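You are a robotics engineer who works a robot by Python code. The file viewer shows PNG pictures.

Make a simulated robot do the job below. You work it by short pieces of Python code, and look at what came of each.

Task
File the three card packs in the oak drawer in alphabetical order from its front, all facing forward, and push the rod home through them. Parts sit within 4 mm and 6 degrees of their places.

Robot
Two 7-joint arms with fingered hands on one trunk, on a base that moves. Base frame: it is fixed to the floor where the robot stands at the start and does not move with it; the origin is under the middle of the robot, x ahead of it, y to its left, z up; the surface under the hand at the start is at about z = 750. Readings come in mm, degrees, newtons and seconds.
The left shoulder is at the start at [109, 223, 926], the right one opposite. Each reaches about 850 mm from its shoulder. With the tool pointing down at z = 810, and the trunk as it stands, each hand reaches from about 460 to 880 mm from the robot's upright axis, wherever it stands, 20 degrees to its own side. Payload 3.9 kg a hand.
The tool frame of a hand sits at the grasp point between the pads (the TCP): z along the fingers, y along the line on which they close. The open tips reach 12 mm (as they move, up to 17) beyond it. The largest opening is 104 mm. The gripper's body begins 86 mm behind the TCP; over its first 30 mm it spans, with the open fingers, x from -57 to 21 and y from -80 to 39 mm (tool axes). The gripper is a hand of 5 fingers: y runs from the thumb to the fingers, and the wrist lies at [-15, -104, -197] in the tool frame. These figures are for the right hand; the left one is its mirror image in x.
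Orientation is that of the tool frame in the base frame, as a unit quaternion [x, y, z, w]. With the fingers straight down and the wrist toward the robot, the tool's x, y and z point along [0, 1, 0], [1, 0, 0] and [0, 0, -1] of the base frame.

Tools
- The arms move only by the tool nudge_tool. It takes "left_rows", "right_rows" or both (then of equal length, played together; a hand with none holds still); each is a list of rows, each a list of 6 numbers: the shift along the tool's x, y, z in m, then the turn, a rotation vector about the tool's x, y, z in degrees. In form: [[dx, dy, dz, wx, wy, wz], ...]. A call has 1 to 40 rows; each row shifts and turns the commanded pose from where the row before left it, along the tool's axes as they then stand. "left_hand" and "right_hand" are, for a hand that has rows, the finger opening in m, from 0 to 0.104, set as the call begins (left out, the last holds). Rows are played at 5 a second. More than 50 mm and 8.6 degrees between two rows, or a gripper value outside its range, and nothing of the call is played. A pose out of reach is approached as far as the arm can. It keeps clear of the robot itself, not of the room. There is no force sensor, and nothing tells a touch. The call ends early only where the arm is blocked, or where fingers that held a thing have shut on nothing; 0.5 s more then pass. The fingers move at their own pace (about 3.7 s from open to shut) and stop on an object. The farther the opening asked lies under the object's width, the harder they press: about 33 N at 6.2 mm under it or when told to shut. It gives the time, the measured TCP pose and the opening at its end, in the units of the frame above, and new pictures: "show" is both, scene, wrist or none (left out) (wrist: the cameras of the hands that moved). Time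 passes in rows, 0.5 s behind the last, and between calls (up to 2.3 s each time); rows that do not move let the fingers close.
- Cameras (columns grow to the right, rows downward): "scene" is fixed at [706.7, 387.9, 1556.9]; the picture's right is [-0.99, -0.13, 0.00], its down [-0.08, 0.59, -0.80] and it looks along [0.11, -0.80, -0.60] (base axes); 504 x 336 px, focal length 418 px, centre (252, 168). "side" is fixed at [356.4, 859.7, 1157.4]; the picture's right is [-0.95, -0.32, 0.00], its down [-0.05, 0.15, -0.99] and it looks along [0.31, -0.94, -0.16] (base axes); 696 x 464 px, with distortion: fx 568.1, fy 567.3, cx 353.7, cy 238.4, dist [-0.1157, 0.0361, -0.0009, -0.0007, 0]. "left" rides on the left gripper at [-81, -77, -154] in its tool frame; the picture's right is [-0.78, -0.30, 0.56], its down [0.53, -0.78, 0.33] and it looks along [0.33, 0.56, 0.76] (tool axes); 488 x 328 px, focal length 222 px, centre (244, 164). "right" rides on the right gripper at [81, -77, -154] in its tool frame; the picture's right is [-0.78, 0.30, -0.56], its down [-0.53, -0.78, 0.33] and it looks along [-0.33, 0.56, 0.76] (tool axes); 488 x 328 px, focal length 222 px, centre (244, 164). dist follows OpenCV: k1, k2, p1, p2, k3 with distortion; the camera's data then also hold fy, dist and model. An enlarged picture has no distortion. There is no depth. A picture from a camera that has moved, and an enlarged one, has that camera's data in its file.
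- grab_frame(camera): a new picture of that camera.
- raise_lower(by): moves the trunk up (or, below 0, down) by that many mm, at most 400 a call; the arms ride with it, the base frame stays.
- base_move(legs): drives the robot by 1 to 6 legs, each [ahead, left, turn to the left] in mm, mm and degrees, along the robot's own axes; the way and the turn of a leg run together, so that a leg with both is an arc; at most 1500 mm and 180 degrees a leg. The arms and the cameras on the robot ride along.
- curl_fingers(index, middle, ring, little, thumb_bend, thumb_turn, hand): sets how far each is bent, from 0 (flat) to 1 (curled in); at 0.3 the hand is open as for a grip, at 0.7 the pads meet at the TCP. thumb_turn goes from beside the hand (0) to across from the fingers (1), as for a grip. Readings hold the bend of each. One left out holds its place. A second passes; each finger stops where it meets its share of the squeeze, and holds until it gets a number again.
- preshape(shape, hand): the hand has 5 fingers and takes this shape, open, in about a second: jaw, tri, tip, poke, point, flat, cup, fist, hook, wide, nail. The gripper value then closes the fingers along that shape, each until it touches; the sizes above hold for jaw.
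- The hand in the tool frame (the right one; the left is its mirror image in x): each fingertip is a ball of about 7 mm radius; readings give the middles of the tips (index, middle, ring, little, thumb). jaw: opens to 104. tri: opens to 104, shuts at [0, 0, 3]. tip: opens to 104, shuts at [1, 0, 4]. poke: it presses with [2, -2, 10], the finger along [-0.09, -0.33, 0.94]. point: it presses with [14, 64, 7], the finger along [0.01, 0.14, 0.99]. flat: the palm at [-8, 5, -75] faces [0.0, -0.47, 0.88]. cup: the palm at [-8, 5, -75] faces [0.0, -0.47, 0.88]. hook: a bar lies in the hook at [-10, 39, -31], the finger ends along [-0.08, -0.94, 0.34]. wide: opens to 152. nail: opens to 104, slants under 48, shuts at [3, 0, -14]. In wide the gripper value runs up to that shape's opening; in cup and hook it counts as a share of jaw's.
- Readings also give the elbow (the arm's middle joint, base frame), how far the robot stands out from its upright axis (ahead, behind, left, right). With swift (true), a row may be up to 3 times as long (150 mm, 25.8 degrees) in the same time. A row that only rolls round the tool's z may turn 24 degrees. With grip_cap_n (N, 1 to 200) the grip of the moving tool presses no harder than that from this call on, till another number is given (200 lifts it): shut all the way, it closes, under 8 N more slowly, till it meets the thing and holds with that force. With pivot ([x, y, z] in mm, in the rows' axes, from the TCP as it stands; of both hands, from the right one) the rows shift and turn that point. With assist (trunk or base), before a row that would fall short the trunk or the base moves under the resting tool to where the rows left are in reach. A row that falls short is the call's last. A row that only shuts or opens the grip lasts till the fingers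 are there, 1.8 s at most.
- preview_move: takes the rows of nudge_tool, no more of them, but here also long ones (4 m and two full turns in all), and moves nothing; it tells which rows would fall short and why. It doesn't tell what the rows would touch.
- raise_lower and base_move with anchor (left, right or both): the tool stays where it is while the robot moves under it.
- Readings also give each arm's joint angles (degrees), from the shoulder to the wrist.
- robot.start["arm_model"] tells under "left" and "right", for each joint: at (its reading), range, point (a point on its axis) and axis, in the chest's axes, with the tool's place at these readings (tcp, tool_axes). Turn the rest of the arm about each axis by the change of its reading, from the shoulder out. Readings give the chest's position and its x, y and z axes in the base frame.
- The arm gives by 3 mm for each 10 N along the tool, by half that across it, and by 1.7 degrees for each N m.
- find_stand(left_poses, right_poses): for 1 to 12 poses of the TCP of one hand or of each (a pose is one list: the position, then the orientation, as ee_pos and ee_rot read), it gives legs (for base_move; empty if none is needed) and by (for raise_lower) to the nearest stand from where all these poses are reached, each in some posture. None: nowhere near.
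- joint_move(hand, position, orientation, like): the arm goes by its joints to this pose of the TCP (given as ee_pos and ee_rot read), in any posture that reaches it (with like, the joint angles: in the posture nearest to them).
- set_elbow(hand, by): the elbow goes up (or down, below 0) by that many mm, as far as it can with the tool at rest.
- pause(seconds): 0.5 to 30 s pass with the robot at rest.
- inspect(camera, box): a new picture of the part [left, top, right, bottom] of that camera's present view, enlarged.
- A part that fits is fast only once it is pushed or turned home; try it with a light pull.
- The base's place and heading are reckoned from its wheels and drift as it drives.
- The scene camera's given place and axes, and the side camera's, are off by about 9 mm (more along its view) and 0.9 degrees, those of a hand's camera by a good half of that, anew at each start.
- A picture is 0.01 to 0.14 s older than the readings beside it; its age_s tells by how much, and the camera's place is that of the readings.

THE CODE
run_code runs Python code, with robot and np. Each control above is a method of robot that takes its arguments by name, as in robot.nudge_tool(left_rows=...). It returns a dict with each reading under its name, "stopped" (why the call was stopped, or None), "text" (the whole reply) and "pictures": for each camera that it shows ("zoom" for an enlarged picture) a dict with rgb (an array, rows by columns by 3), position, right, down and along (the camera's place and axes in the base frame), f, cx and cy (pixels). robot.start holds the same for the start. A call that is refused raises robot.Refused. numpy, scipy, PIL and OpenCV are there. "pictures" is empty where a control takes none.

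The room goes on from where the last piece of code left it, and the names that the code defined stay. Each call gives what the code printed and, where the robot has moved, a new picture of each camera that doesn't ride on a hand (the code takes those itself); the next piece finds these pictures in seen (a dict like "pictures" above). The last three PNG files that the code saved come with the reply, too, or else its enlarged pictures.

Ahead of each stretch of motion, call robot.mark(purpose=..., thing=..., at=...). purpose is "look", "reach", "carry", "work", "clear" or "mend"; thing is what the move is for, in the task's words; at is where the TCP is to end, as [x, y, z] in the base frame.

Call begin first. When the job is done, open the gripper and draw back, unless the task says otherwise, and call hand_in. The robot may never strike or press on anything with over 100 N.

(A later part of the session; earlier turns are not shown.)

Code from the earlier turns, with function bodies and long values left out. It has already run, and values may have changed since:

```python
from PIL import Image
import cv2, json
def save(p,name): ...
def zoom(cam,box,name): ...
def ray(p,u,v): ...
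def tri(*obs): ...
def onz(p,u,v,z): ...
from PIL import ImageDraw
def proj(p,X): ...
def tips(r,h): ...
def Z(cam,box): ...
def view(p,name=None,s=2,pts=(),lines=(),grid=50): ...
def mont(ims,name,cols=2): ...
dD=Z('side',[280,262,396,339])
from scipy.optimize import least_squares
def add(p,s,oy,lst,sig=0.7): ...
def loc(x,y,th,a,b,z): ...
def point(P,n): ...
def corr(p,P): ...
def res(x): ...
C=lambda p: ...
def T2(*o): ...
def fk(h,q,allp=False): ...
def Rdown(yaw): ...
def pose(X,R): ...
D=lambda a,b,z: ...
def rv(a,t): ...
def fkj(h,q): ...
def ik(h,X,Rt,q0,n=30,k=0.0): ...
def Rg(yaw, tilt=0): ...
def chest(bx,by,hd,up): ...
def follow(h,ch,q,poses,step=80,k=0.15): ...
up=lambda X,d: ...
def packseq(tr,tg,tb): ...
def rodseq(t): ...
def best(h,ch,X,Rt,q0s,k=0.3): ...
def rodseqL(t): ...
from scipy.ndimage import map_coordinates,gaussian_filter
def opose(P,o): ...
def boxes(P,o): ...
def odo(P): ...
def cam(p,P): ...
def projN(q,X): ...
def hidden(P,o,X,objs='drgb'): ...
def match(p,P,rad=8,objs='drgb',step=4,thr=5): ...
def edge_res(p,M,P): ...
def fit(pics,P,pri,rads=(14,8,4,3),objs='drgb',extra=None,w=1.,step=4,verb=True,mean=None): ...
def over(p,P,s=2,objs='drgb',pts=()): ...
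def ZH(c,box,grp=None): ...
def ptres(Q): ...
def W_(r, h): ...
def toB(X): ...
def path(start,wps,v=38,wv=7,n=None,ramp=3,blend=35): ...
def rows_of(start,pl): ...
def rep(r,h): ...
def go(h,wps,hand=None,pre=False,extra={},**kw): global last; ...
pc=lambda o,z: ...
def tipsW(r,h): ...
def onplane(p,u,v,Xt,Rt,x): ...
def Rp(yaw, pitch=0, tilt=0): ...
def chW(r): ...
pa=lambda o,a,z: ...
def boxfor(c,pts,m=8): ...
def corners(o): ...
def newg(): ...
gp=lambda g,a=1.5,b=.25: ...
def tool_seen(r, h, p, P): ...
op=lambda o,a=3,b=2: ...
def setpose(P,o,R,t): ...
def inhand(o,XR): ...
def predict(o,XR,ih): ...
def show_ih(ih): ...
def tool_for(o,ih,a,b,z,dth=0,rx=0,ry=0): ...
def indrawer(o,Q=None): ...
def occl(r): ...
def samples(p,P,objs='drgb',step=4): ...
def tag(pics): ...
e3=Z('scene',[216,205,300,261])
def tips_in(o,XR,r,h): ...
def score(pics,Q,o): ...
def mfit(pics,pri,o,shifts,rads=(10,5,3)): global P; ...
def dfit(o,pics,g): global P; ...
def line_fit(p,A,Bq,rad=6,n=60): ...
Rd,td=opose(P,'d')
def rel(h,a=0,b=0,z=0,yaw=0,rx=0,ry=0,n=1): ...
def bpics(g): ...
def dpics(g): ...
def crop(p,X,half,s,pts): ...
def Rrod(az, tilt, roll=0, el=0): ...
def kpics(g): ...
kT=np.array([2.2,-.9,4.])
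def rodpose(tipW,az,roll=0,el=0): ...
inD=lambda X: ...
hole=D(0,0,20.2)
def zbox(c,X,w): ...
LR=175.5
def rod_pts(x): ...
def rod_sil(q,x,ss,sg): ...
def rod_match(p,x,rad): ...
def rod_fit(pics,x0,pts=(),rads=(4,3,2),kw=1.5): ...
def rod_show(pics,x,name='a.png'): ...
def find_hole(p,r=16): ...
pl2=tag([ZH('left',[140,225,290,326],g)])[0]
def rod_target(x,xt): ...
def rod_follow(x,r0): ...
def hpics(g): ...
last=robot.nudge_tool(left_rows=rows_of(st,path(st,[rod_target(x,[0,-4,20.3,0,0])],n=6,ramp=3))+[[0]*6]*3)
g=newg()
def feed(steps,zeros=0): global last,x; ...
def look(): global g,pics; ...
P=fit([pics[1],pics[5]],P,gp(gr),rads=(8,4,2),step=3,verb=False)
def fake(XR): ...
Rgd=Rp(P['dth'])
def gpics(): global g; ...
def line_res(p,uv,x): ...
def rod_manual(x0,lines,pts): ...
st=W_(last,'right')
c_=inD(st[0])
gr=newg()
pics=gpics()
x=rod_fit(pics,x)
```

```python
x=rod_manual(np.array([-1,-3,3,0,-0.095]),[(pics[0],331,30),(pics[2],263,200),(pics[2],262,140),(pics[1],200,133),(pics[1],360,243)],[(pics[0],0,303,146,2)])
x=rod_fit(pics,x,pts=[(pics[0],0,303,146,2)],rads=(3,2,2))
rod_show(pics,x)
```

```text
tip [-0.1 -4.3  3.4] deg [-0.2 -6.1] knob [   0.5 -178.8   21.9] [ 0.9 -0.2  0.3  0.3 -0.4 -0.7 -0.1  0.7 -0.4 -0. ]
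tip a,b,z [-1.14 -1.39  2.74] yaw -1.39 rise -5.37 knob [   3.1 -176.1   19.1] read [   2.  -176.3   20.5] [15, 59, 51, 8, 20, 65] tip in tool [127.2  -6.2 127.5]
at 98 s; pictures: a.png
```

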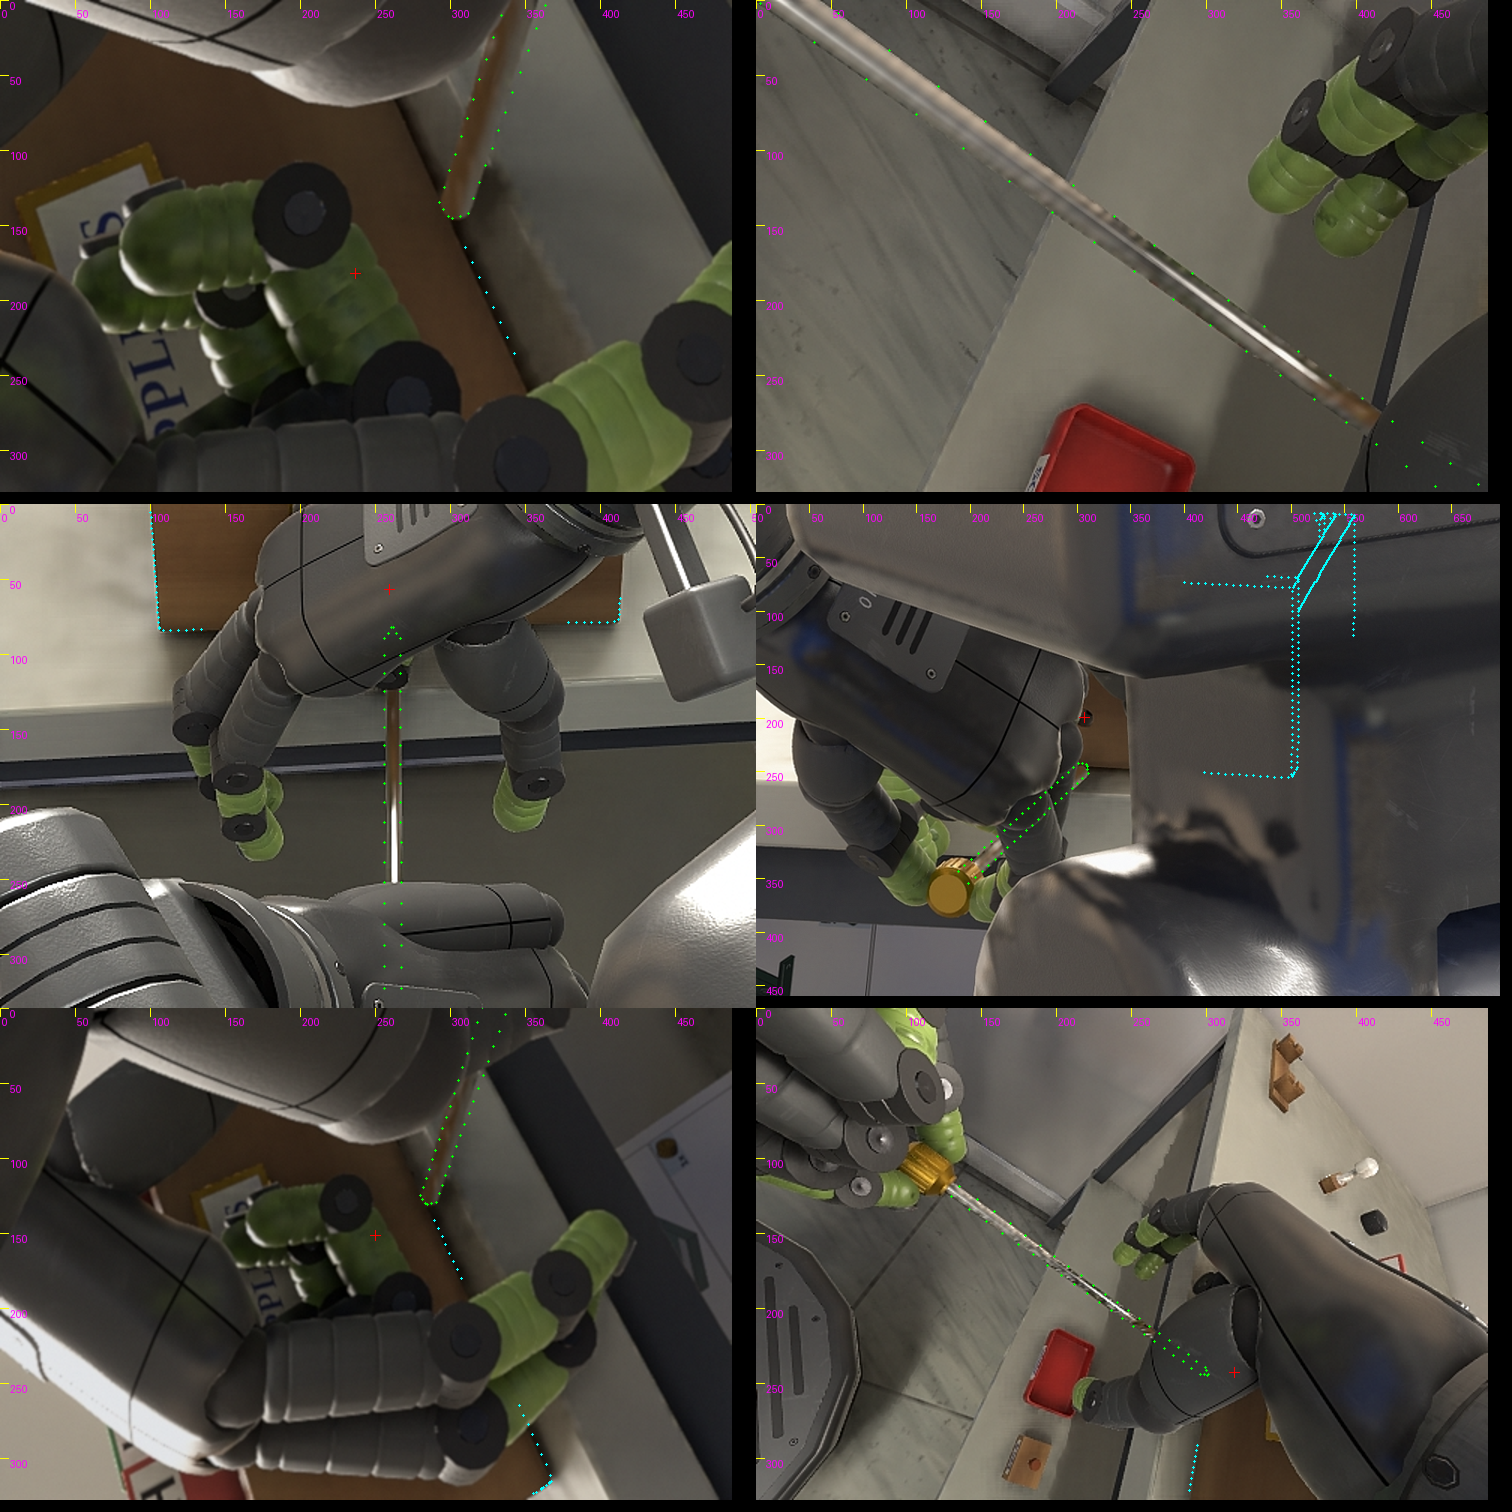

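```python
robot.mark(purpose='mend',thing='rod',at=list(map(float,toB(D(0,-68,16.5)))))
last=robot.nudge_tool(right_rows=rel('right',a=-1.5,z=1.5,n=12),right_hand=0.0,grip_cap_n=10)
rep(last,'right');rep(last,'left')
print(inD(W_(last,'right')[0]),[inD(t) for t in tipsW(last,'right')])
pics=gpics()
x=rod_fit(pics,x,rads=(4,3,2))
rod_show(pics,x)
```

```text
right t 102.2 stopped None X [ 790.  -244.1  749.7] y [ 0.991  0.135 -0.02 ] z [-0.02  -0.001 -1.   ] w 0.1 
  q [70.4, 48.1, -94.7, 121.3, 42.6, -48.3, 36.5] elbow [425.0, -424.9, 1012.9] chest [546.3, 78.3, 1116.0] 
  tips [[7.9, -0.4, 2.2], [-9.3, 0.4, 3.9], [-25.8, -3.7, -66.1], [-37.7, -6.6, -69.6], [0.0, -6.9, 3.2]] [0.7, 0.72, 1.0, 1.0, 0.7, 1.0]
left t 102.2 stopped None X [ 773.  -133.3  771.1] y [-0.982 -0.069 -0.177] z [ 0.181 -0.611 -0.771] w 15.4 
  q [78.2, 38.2, -108.5, 129.3, 50.2, -34.2, -47.7] elbow [1039.8, 184.0, 1028.2] chest [546.3, 78.3, 1116.0] 
  tips [[-1.0, 9.8, 2.3], [8.2, -2.6, -58.5], [24.6, -4.0, -66.0], [36.7, -6.7, -71.4], [0.3, -13.3, 1.7]] [0.69, 1.0, 1.0, 1.0, 0.63, 1.0]
[  2.8 -68.4   0.6] [array([  2.3, -76.3,  -1.5]), array([  3.1, -59.1,  -3.3]), array([  0.3, -42.5,  66.8]), array([ -2.5, -30.6,  70.3]), array([ -4.2, -68.4,  -2.4])]
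tip a,b,z [-1.11 -1.14  3.96] yaw -1.92 rise -4.93 knob [   4.7 -175.9   19. ] read [   2.  -176.2   20.5] [5, 51, 20, 12, 5, 55] tip in tool [128.1  -6.5 126.7]
at 102 s; pictures: scene, side, a.png
```

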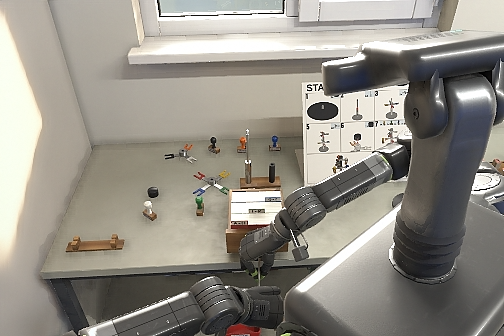

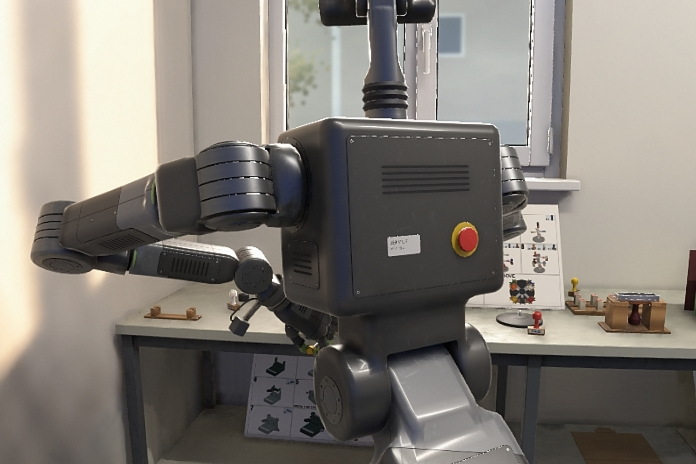

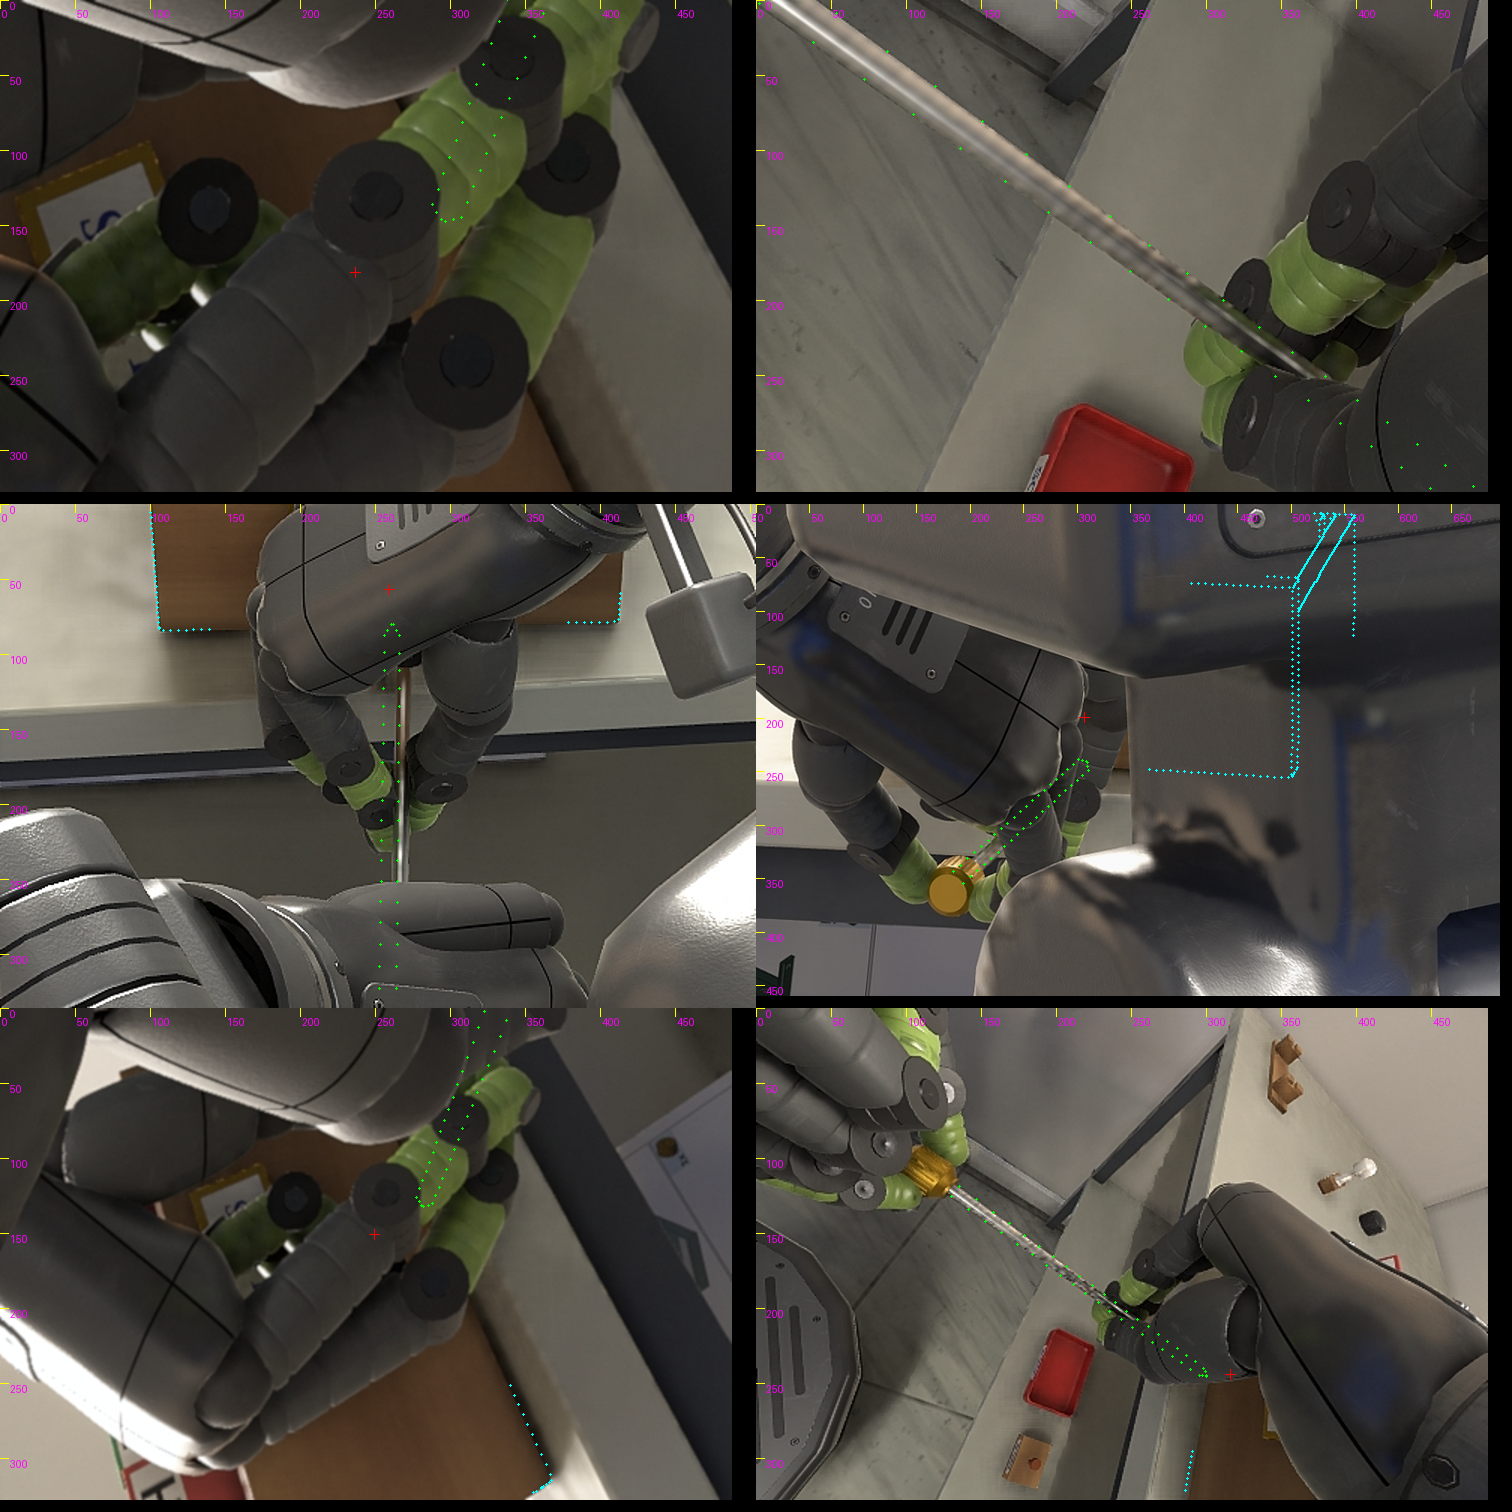

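```python
print({k:round(v,2) for k,v in P.items() if k.startswith(gr) or k.startswith(g)})
x=rod_manual(np.array([-3,-3,3,0,-0.095]),[(pics[2],268.5,120),(pics[2],268,240),(pics[1],200,131),(pics[1],360,240)],[])
x=rod_fit([pics[1],pics[2],pics[3],pics[5]],x,rads=(3,2,2))
pz=tag([Z('scene',[236,250,284,292]),ZH('right',[205,175,287,230],gr),Z('side',[300,310,360,366]),ZH('right',[270,240,400,328],gr)])
rod_show(pz,x)
```

```text
{'w42_0': -1.65, 'w42_1': 4.47, 'w42_2': -2.39, 'w42_3': 0.28, 'w42_4': 0.15, 'w42_5': -0.21}
tip [-4.7 -3.3 20.6] deg [-2. -0.] knob [   1.5 -178.7   20.6] [-0.1  0.3 -0.2  0.1 -0.2 -0.   0.1]
tip a,b,z [-5.72 -0.87 13.99] yaw -3.13 rise -1.96 knob [   3.8 -176.    20. ] read [   2.  -176.2   20.5] [55, 45, 8, 60] tip in tool [135.2  -3.8 118.7]
at 102 s; pictures: a.png
```

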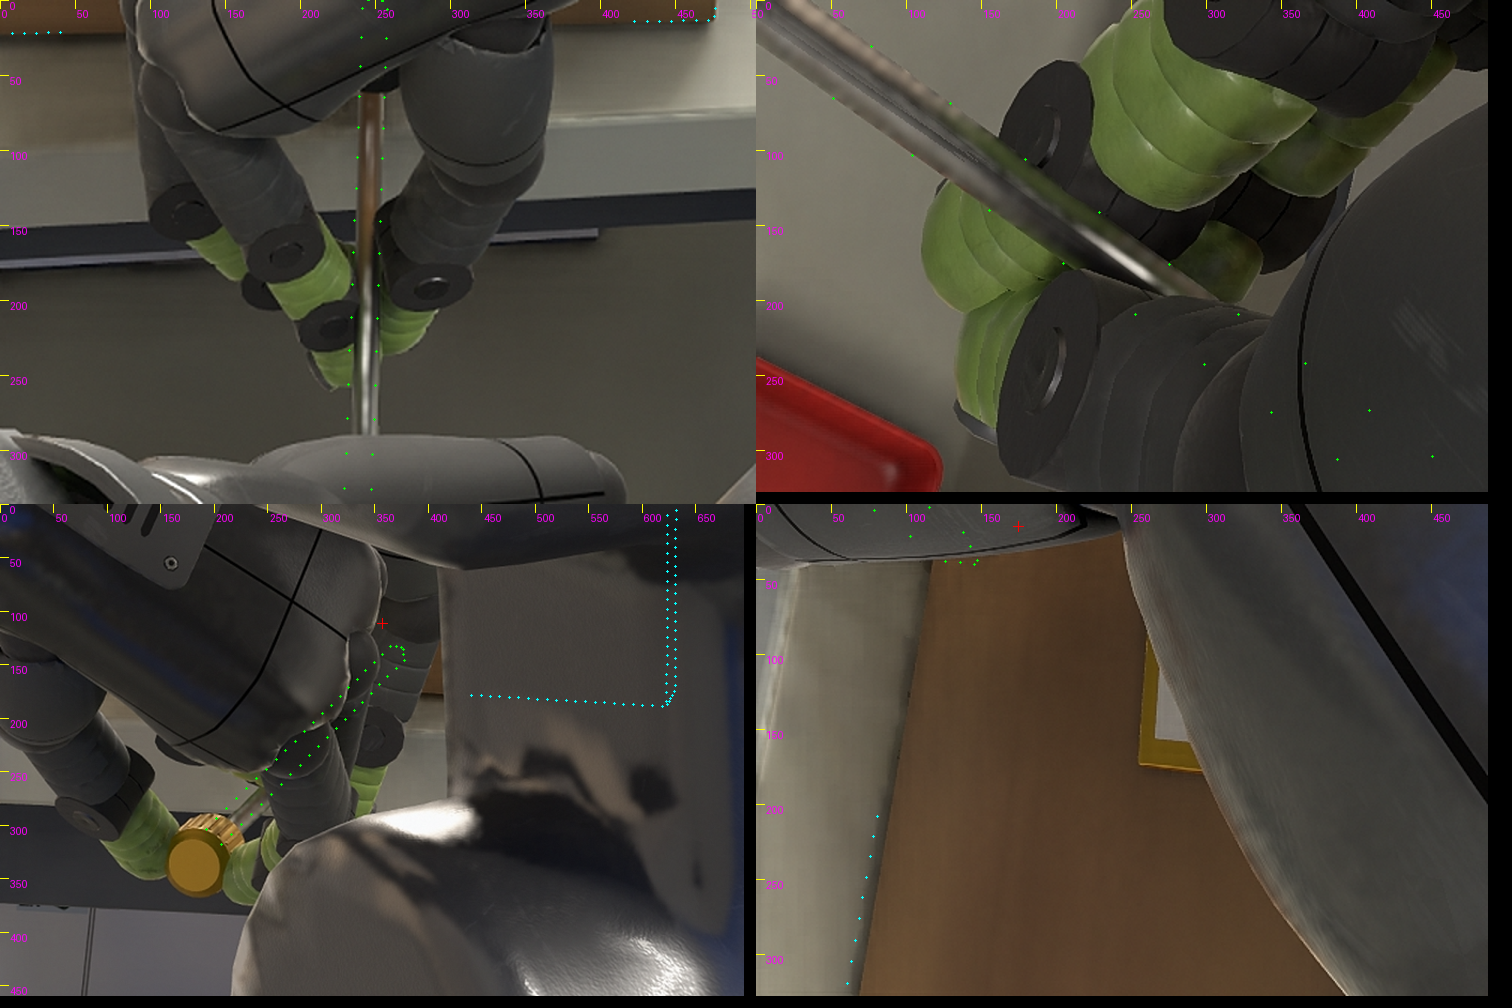

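```python
pz=tag([ZH('left',[0,0,488,328],g),ZH('left',[190,170,340,271],g),ZH('right',[90,80,180,140],gr),Z('side',[300,338,330,358])])
rod_show(pz,x)
for p in pz+pics[2:3]:print(p['cam'],inD(cam(p,P)['position']))
```

```text
left [  81.  -334.6  110. ]
left [  81.  -334.6  110. ]
right [ -67.6 -145.4  150.8]
side [ -268.4 -1218.3   407.3]
scene [  13.7 -698.7  799.8]
at 102 s; pictures: a.png
```

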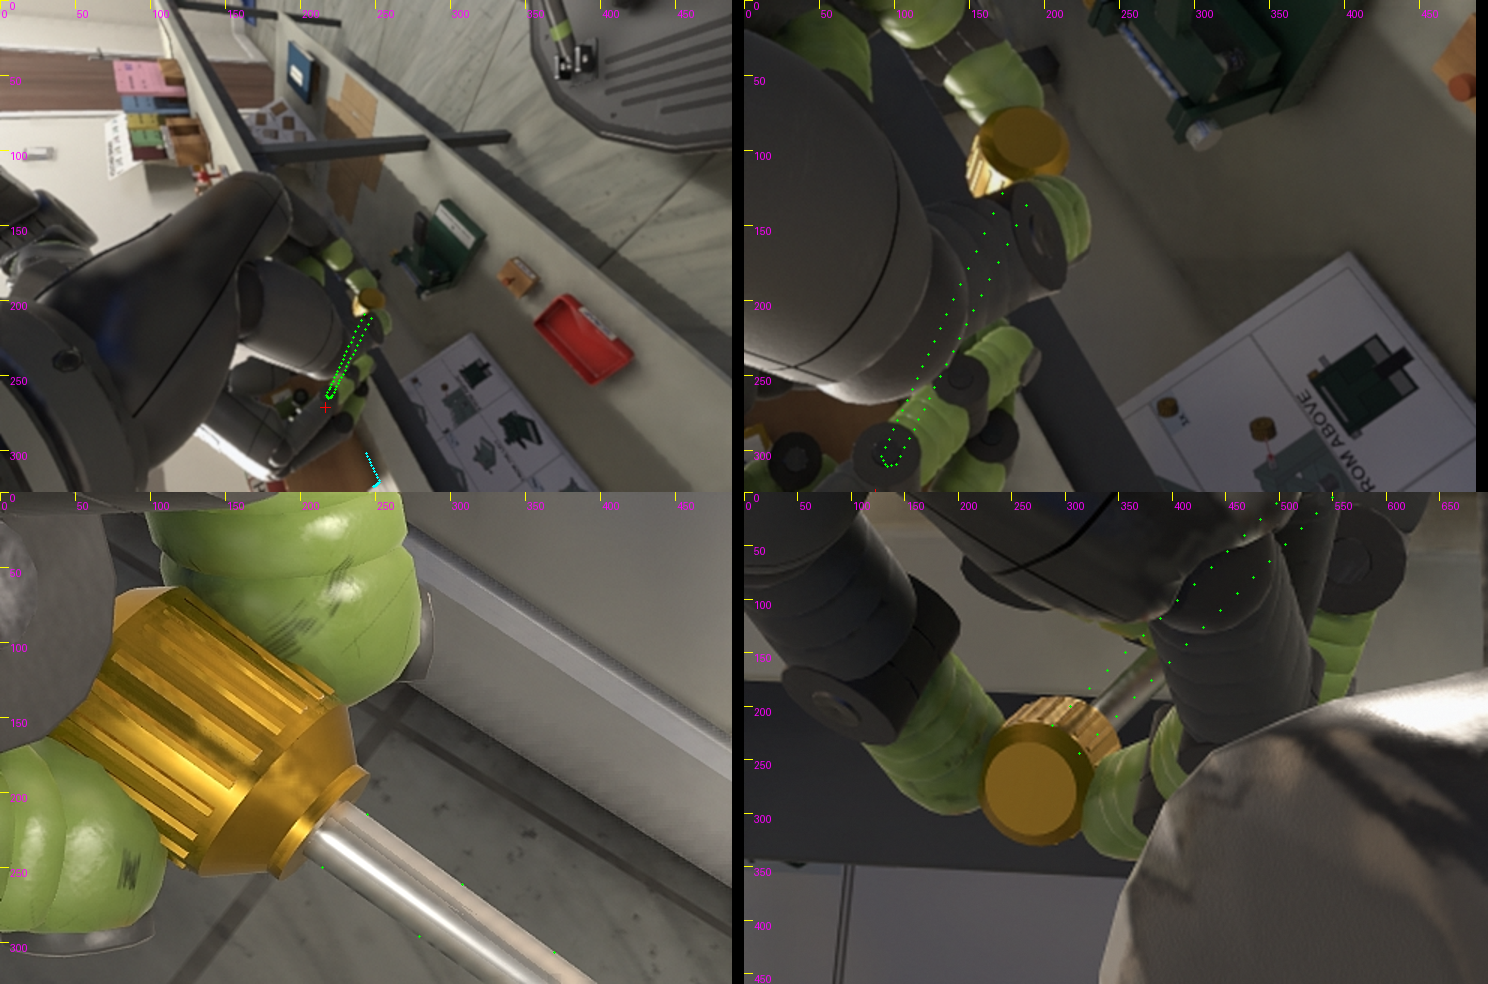

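```python
def ispic(v):return isinstance(v,dict) and 'rgb' in v
found=[]
for k,v in list(globals().items()):
    if ispic(v):found.append((k,v))
    elif isinstance(v,(list,tuple)) and v and all(ispic(e) for e in v):found+=[(f'{k}[{i}]',e) for i,e in enumerate(v)]
seen_id=set();cands=[]
for k,p in found:
    if id(p['rgb']) in seen_id or 'cam' not in p:continue
    seen_id.add(id(p['rgb']))
    q=cam(p,P);uv=projN(q,hole)[0];H,W=p['rgb'].shape[:2]
    if 0<uv[0]<W and 0<uv[1]<H:
        sc=q['f']/((hole-q['position'])@q['along']);cands.append((k,p));print(len(cands)-1,k,p['cam'],p.get('grp'),uv.round(0),'px/mm %.2f'%sc,inD(q['position']))
print(gr)
```

```text
0 p scene None [260.  57.] px/mm 2.04 [  13.7 -698.7  799.8]
1 p0left left None [375.  51.] px/mm 0.50 [-317.6 -221.6  427.8]
2 p0right right None [200.  77.] px/mm 0.37 [-483.9  -51.4  469.5]
3 dS scene None [247. 304.] px/mm 1.95 [  13.6 -698.6  799.8]
4 dD side None [307. 367.] px/mm 2.60 [ -268.4 -1218.3   407.3]
5 dR right v0 [111. 118.] px/mm 1.32 [-483.6  -51.9  469.5]
6 dL left v1 [164. 209.] px/mm 2.04 [-317.4 -221.4  427.8]
7 wR right None [ 26. 157.] px/mm 0.47 [-243.7   29.4  629.5]
8 wL left None [403. 270.] px/mm 0.52 [ -8.1  16.3 586.6]
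9 h1[0] right v2 [ 82. 184.] px/mm 0.83 [-480.5  -50.6  630.2]
10 h1[2] left v3 [324. 238.] px/mm 0.96 [-315.6 -221.2  587.3]
11 h2[0] right vA [ 91. 198.] px/mm 1.54 [-233.3   29.6  629.5]
12 h2[3] left vB [291. 268.] px/mm 1.32 [  2.7  13.2 587.1]
13 pics[0] left w42_ [237. 182.] px/mm 4.16 [  81.  -334.6  110. ]
14 pics[3] side None [307. 200.] px/mm 2.59 [ -268.4 -1218.3   407.3]
15 pics[4] left w42_ [250. 151.] px/mm 2.27 [  81.  -334.6  110. ]
16 pics[5] right w39_ [316. 244.] px/mm 1.20 [ -67.6 -145.4  150.8]
17 e1 right w5_ [137. 126.] px/mm 2.83 [-235.6   26.5  627.5]
18 e3 scene None [249. 254.] px/mm 2.44 [  13.7 -698.7  799.8]
19 e4 left w6_ [296. 264.] px/mm 2.21 [-84.7 -40.6 240.1]
20 pl2 left w33_ [228. 149.] px/mm 2.20 [  74.2 -348.   111.9]
21 sc scene None [209.  57.] px/mm 2.04 [  13.7 -698.7  799.8]
22 pz[0] left w42_ [217. 271.] px/mm 0.70 [  81.  -334.6  110. ]
w39_
at 102 s; pictures: none, as the robot has not moved
```

```python
def rect(p,b=0,ar=(-50,50),zr=(-4,62),s=7):
    q=cam(p,P);A,Zz=np.meshgrid(np.arange(ar[1],ar[0],-1/s),np.arange(zr[1],zr[0],-1/s))
    X=D(0,b,0)+A.reshape(-1,1)*(Rd@[1,0,0])+Zz.reshape(-1,1)*np.array([0,0,1.])
    uv=(projN(q,X)-.5).astype(np.float32).reshape(A.shape+(2,))
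    im=Image.fromarray(cv2.remap(p['rgb'],uv[...,0],uv[...,1],cv2.INTER_CUBIC));dr=ImageDraw.Draw(im)
    for a_ in range(-70,71,10):
        for z_ in range(0,80,10):
            u_,v_=(ar[1]-a_)*s,(zr[1]-z_)*s;dr.ellipse([u_-1,v_-1,u_+1,v_+1],fill=(0,255,255))
            if z_==0:dr.text((u_,v_+3),str(a_),fill=(255,0,255))
            if a_==40:dr.text((u_-20,v_),str(z_),fill=(255,0,255))
    return im
import cv2
pl=tag([ZH('left',zbox('left',D(0,0,35),82),g),ZH('right',[285,250,385,317],gr)])
mont([rect(p) for p in (sc,dD,pl2,pl[0],pl[1],e3)],'a.png',2)
```

```text
Traceback (most recent call last):
  File "code85", line 14, in <module>
    mont([rect(p) for p in (sc,dD,pl2,pl[0],pl[1],e3)],'a.png',2)
          ~~~~^^^
  File "code85", line 2, in rect
    q=cam(p,P);A,Zz=np.meshgrid(np.arange(ar[1],ar[0],-1/s),np.arange(zr[1],zr[0],-1/s))
  File "code19", line 19, in cam
    q=corr(p,P);R=np.array([q['right'],q['down'],q['along']]).T;t=q['position']
  File "code9", line 50, in corr
    c=p['cam'];R=np.array([p['right'],p['down'],p['along']]).T
      ~^^^^^^^
IndexError: invalid index to scalar variable.
at 102 s; pictures: 369_zoom.png, 370_zoom.png
```

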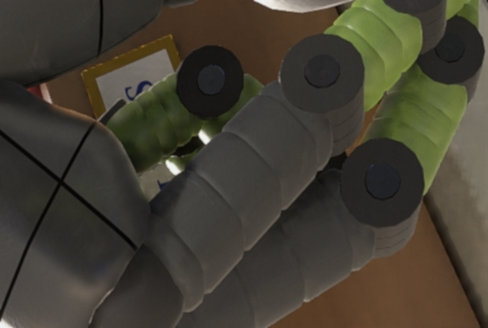

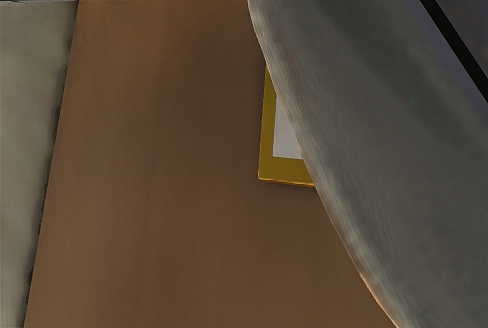

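```python
scp=cands[21][1]
mont([rect(p) for p in (scp,dD,pl2,pl[0],pl[1],e3)],'a.png',2)
```

```text
at 102 s; pictures: a.png
```

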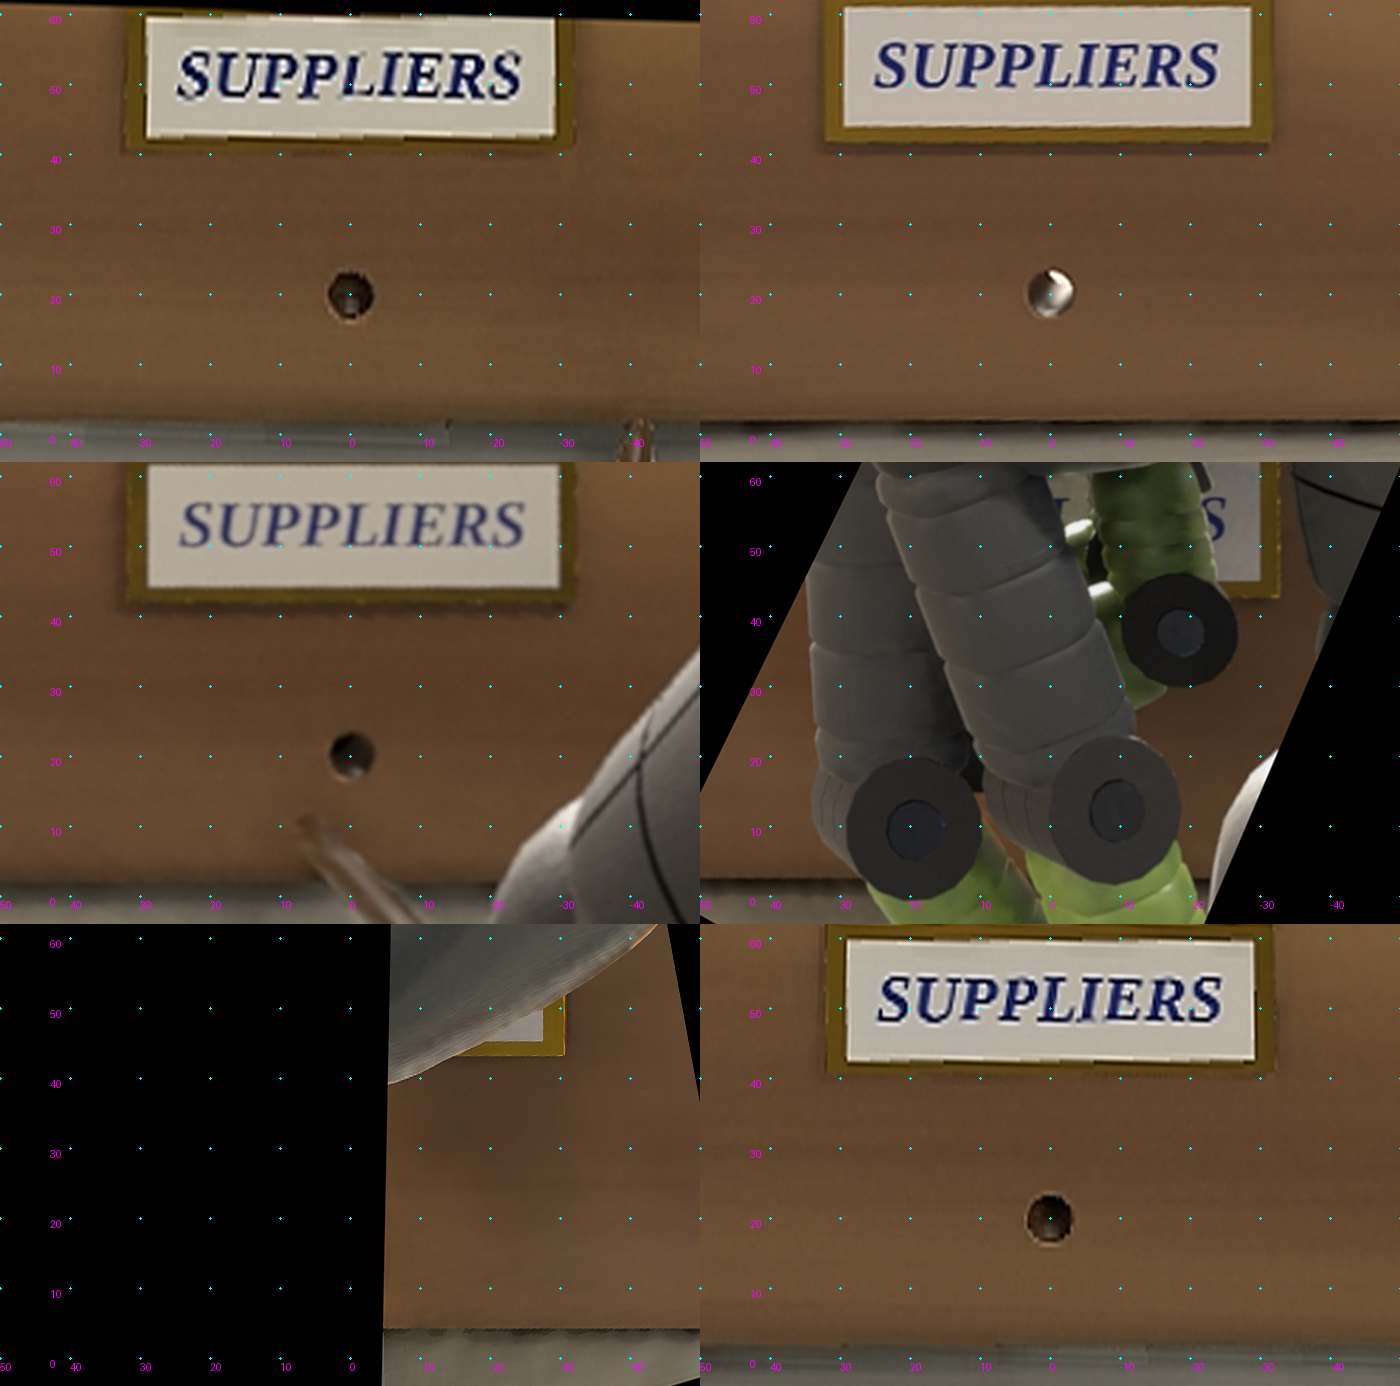

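```python
LC=D(-29.15,-1.8,44.5)
def samp(p,X):
    uv=projN(cam(p,P),X.reshape(-1,3))-.5
    return np.stack([map_coordinates(p['rgb'][...,c].astype(float),[uv[:,1],uv[:,0]],order=1,cval=0) for c in range(3)],-1).reshape(X.shape[:-1]+(3,))
def DD(a,b,z):
    a,b,z=np.broadcast_arrays(a,b,z);return D(0,0,0)+np.stack([a,-b,z],-1)@Rd.T
def cal_right(p):
    # white label's lower-right corner edges + the front plate's lower edge
    for i in range(6):P.setdefault(gr+str(i),0.)
    for rad in (3.5,1.2,.8):
        q=cam(p,P);obs=[];t=np.arange(-rad,rad,.03)
        def edge(Xf,ch,sg):
            X=Xf(t);v=samp(p,X)@ch;v=gaussian_filter(v,5);dv=np.gradient(v)*sg;j=dv.argmax();return projN(q,X[j])[0]
        for a_ in(-28.3,-27.5,-26.7,-26):obs.append((DD(a_,-1.8,44.5),Rd@[1,0,0],edge(lambda t:DD(a_,-1.8,44.5+t),[-.5,0,1],1)))
        for z_ in(45.5,46.5,47.5,48.5):obs.append((DD(-29.15,-1.8,z_),np.array([0,0,1.]),edge(lambda t:DD(-29.15+t,-1.8,z_),[-.5,0,1],1)))
        for a_ in np.arange(-12,-66,-5.):obs.append((DD(a_,0,1.9),Rd@[1,0,0],edge(lambda t:DD(a_,0,1.9+t),[1,-1,0],1)))
        def f(v):
            Q=dict(P);Q.update({gr+str(i):v[i] for i in range(6)});q=cam(p,Q);r=[]
            for X,d,uv in obs:
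                u0,u1=projN(q,np.array([X,X+d]));e=(u1-u0)/np.linalg.norm(u1-u0);r.append(e[0]*(uv-u0)[1]-e[1]*(uv-u0)[0])
            r=np.array(r);r=np.sign(r)*np.sqrt(np.log1p((r/(3*rad))**2))*3*rad
            return np.r_[r,v/np.array([2.5,2.5,2.5,.3,.3,.3])]
        so=least_squares(f,[P[gr+str(i)] for i in range(6)]);P.update({gr+str(i):so.x[i] for i in range(6)})
    print('right cam',so.x.round(2),so.fun[:-6].round(1))
q=cam(pl[1],P);Rc=np.array([q['right'],q['down'],q['along']]).T
for i,v in enumerate(np.r_[Rc.T@Rd@[-1.1,0,-2.2],0,0,0]):P[gr+str(i)]=v
cal_right(pl[1])
def strip(p,x,s0=0,s1=190,w=8,ds=.25,dt=.08):
    T,d=rod_pts(x);o=cam(p,P)['position'];n=np.cross(d,o-T);n/=np.linalg.norm(n)
    if n@Rd[:,0]<0:n=-n
    S,Tt=np.meshgrid(np.arange(s0,s1,ds),np.arange(-w,w+1e-6,dt));return samp(p,T-S[...,None]*d+Tt[...,None]*n)
def strips(ps,x,name='a.png'):
    ims=[]
    for p in ps:
        im=Image.fromarray(np.clip(strip(p,x,ds=.125)*1.3,0,255).astype(np.uint8));dr=ImageDraw.Draw(im)
        for s_ in range(0,190,5):
            for t_ in(-2.5,2.5):dr.line([s_*8,100+t_/.08,s_*8+2,100+t_/.08],fill=(0,255,0))
            if s_%10==0:dr.text((s_*8,2),str(s_),fill=(255,0,255))
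        ims.append(im)
    mont(ims,name,1)
def spics():
    T,d=rod_pts(x)
    return tag([Z('scene',[218,245,302,301])]+[ZH('right',zbox('right',T-s_*d,82),gr) for s_ in(95,150)]+[Z('side',[280,300,396,377])])
ps=spics();strips(ps,x)
```

```text
right cam [-1.6   0.97  0.08 -0.04 -0.1   0.01] [-0.1  0.1  0.1 -0.1 -0.1  0.2 -0.1 -0.1 -0.2 -0.2  0.1 -0.   0.2  0.
  0.2  0.5  0.2  0.4 -2.8]
at 102 s; pictures: a.png
```

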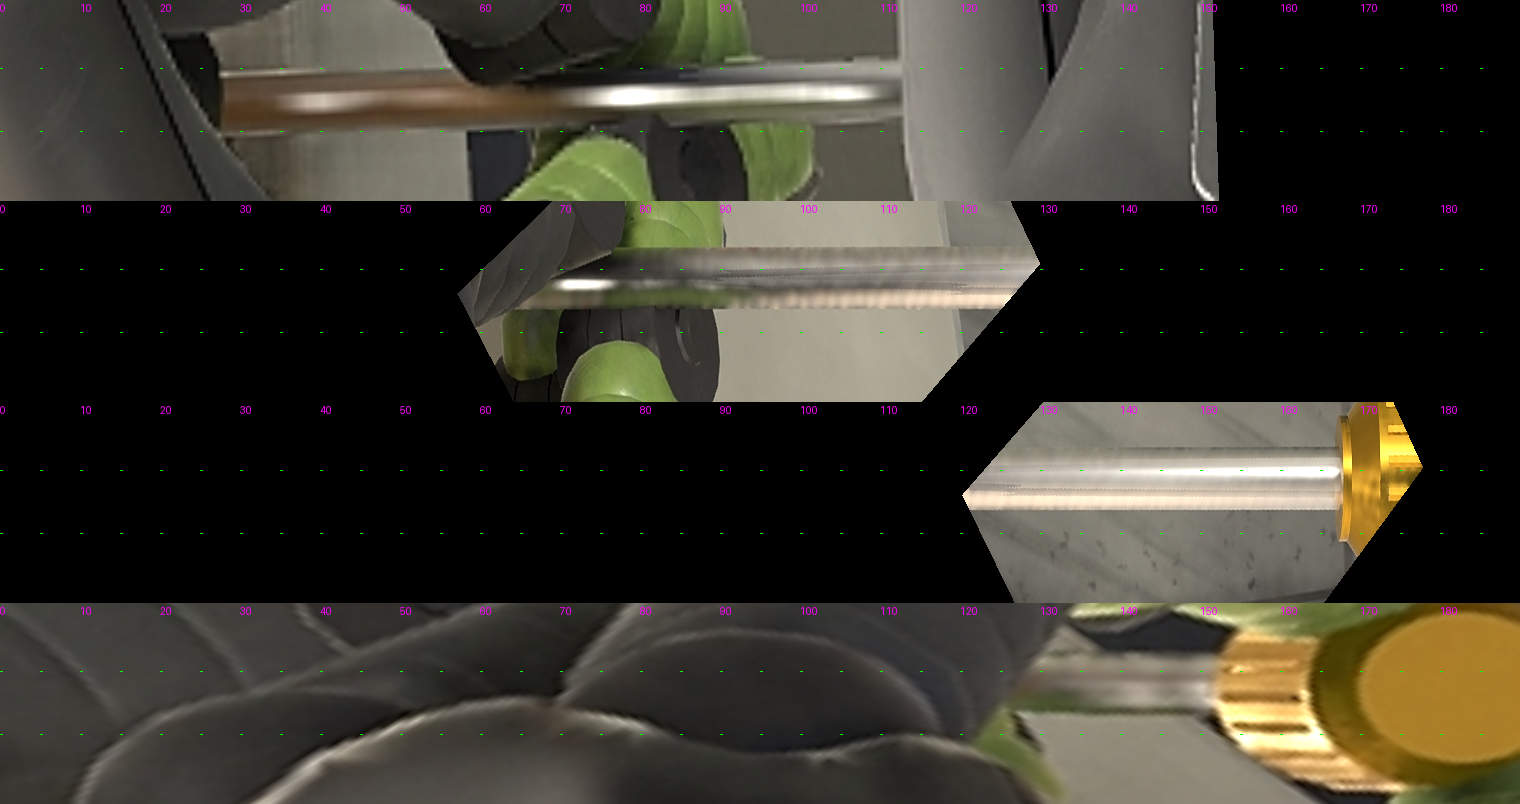

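```python
def sfit(x0,obs,collar=None,kw=2.):
    T0,d0=rod_pts(x0);rays=[]
    for p,s_,t_,sg in obs:
        o=cam(p,P)['position'];n=np.cross(d0,o-T0);n/=np.linalg.norm(n)
        if n@Rd[:,0]<0:n=-n
        rays.append((o,T0-s_*d0+t_*n,sg))
    X,R=W_(last,'left');K=X+R@kT
    def f(x):
        T,d=rod_pts(x);r=[]
        for o,Y,sg in rays:
            n=np.cross(d,o-T);n/=np.linalg.norm(n);r.append((Y-T)@n/sg)
        r=np.r_[r,(T-LR*d-K)/kw]
        if collar:r=np.r_[r,((T-165.2*d)-(T0-collar*d0))@d0/.3]
        return r
    so=least_squares(f,x0,x_scale=[1,1,1,.01,.01]);T,d=rod_pts(so.x);sd=np.sqrt(np.diag(np.linalg.inv(so.jac.T@so.jac)))
    print('tip',so.x[:3].round(2),'±',sd[:3].round(2),'deg',np.degrees(so.x[3:]).round(2),'knob',inD(T-LR*d),'read',inD(K),'at bridge',inD(T-(68+so.x[1])*d),'right TCP',inD(W_(last,'right')[0]),so.fun.round(1));return so.x
x=sfit(x,[(ps[0],30,.24,.12),(ps[0],108,-.88,.12),(ps[1],85,-1.85,.15),(ps[2],160,-1.9,.3),(ps[3],140,-1.6,.3)],166)
strips(ps,x)
```

```text
tip [-4.92 -1.91  8.35] ± [0.16 0.3  0.92] deg [-2.25 -3.84] knob [   2.  -176.9   20.1] read [   2.  -176.2   20.5] at bridge [ -2.3 -67.8  12.8] right TCP [  2.8 -68.4   0.6] [ 0.1 -0.2  0.1  0.7 -0.5 -0.   0.3 -0.2  0.1]
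at 102 s; pictures: a.png
```

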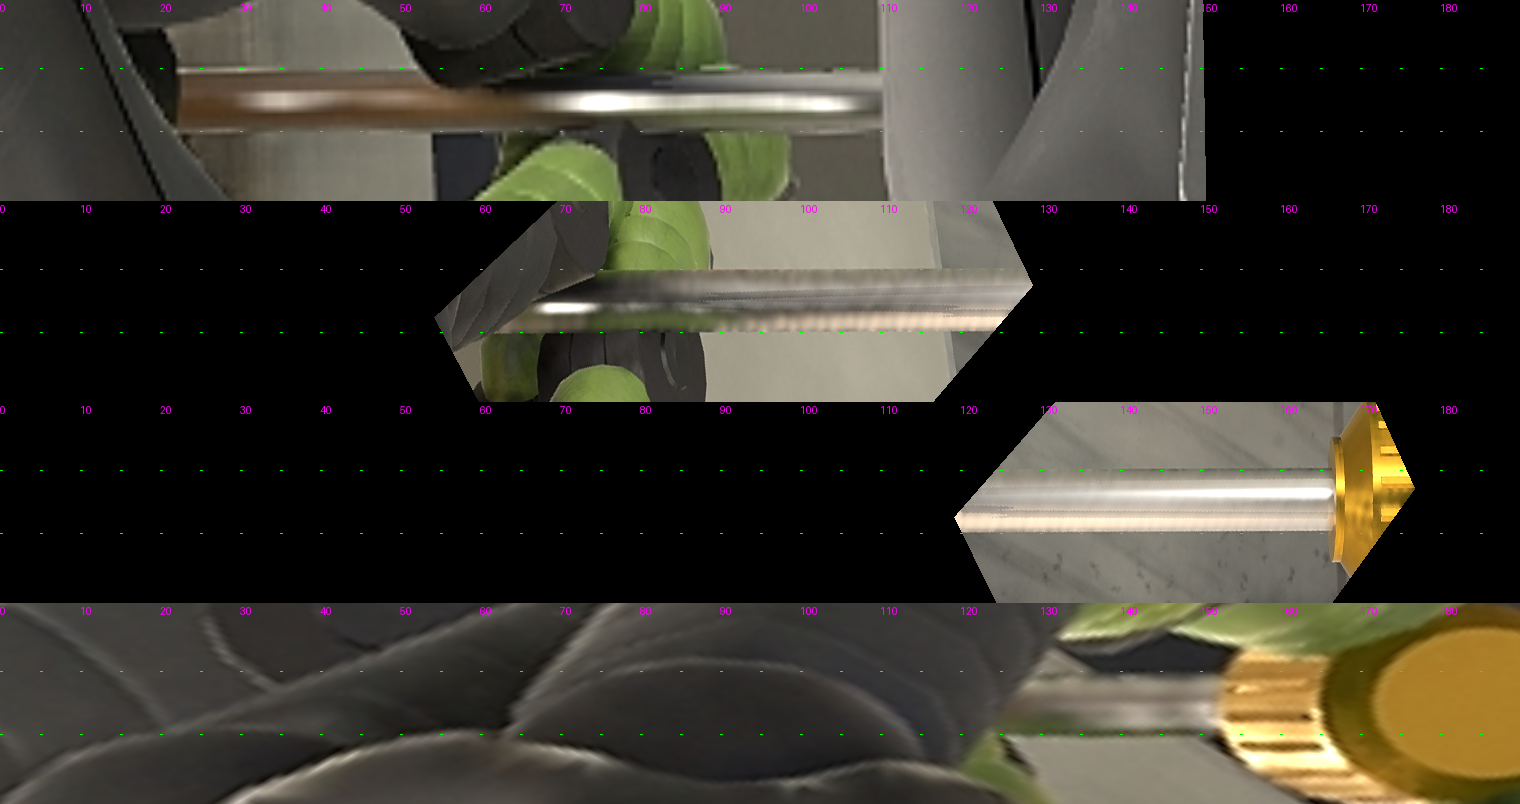

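```python
robot.mark(purpose='carry',thing='rod',at=list(map(float,toB(D(5.8,-68.4,7.8)))))
last=robot.nudge_tool(right_rows=rel('right',a=3.0,z=7.2,n=4)+[[0]*6])
rep(last,'right');rep(last,'left');print(inD(W_(last,'right')[0]))
x=np.array([0,-1.4,20.2,-2/175.5,0.])
pc=tag([ZH('right',[285,250,385,317],gr)])[0]
cal_right(pc)
ps=spics();strips(ps,x)
pics=gpics();rod_show(pics,x,'b.png')
```

```text
right t 103.3 stopped None X [ 790.9 -242.3  756.4] y [ 0.991  0.135 -0.02 ] z [-0.02  -0.001 -1.   ] w 0.1 
  q [72.3, 47.7, -95.5, 121.7, 43.3, -48.7, 37.3] elbow [428.2, -429.2, 1019.0] chest [547.1, 77.7, 1117.4] 
  tips [[7.9, -0.4, 2.2], [-9.3, 0.4, 3.9], [-25.8, -3.7, -66.1], [-37.7, -6.6, -69.6], [0.0, -6.9, 3.2]] [0.71, 0.72, 1.0, 1.0, 0.7, 1.0]
left t 103.3 stopped None X [ 773.1 -133.1  771.4] y [-0.982 -0.07  -0.177] z [ 0.183 -0.609 -0.772] w 15.4 
  q [78.2, 38.3, -108.4, 129.5, 50.1, -34.3, -47.5] elbow [1039.8, 184.0, 1028.2] chest [547.1, 77.7, 1117.4] 
  tips [[-1.0, 9.8, 2.3], [8.2, -2.6, -58.5], [24.6, -4.0, -66.0], [36.7, -6.7, -71.4], [-1.3, -14.1, 2.1]] [0.69, 1.0, 1.0, 1.0, 0.63, 1.0]
[  3.9 -70.    7.3]
right cam [-1.24  1.46  1.14 -0.09 -0.21 -0.23] [ 0.2 -0.1  0.2 -0.1  0.2 -0.1 -0.1 -0.1 -0.1 -0.2  0.  -0.   0.2  0.5
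  0.6  0.7  0.3 -2.7 -2.8]
at 103 s; pictures: scene, side, a.png, b.png
```

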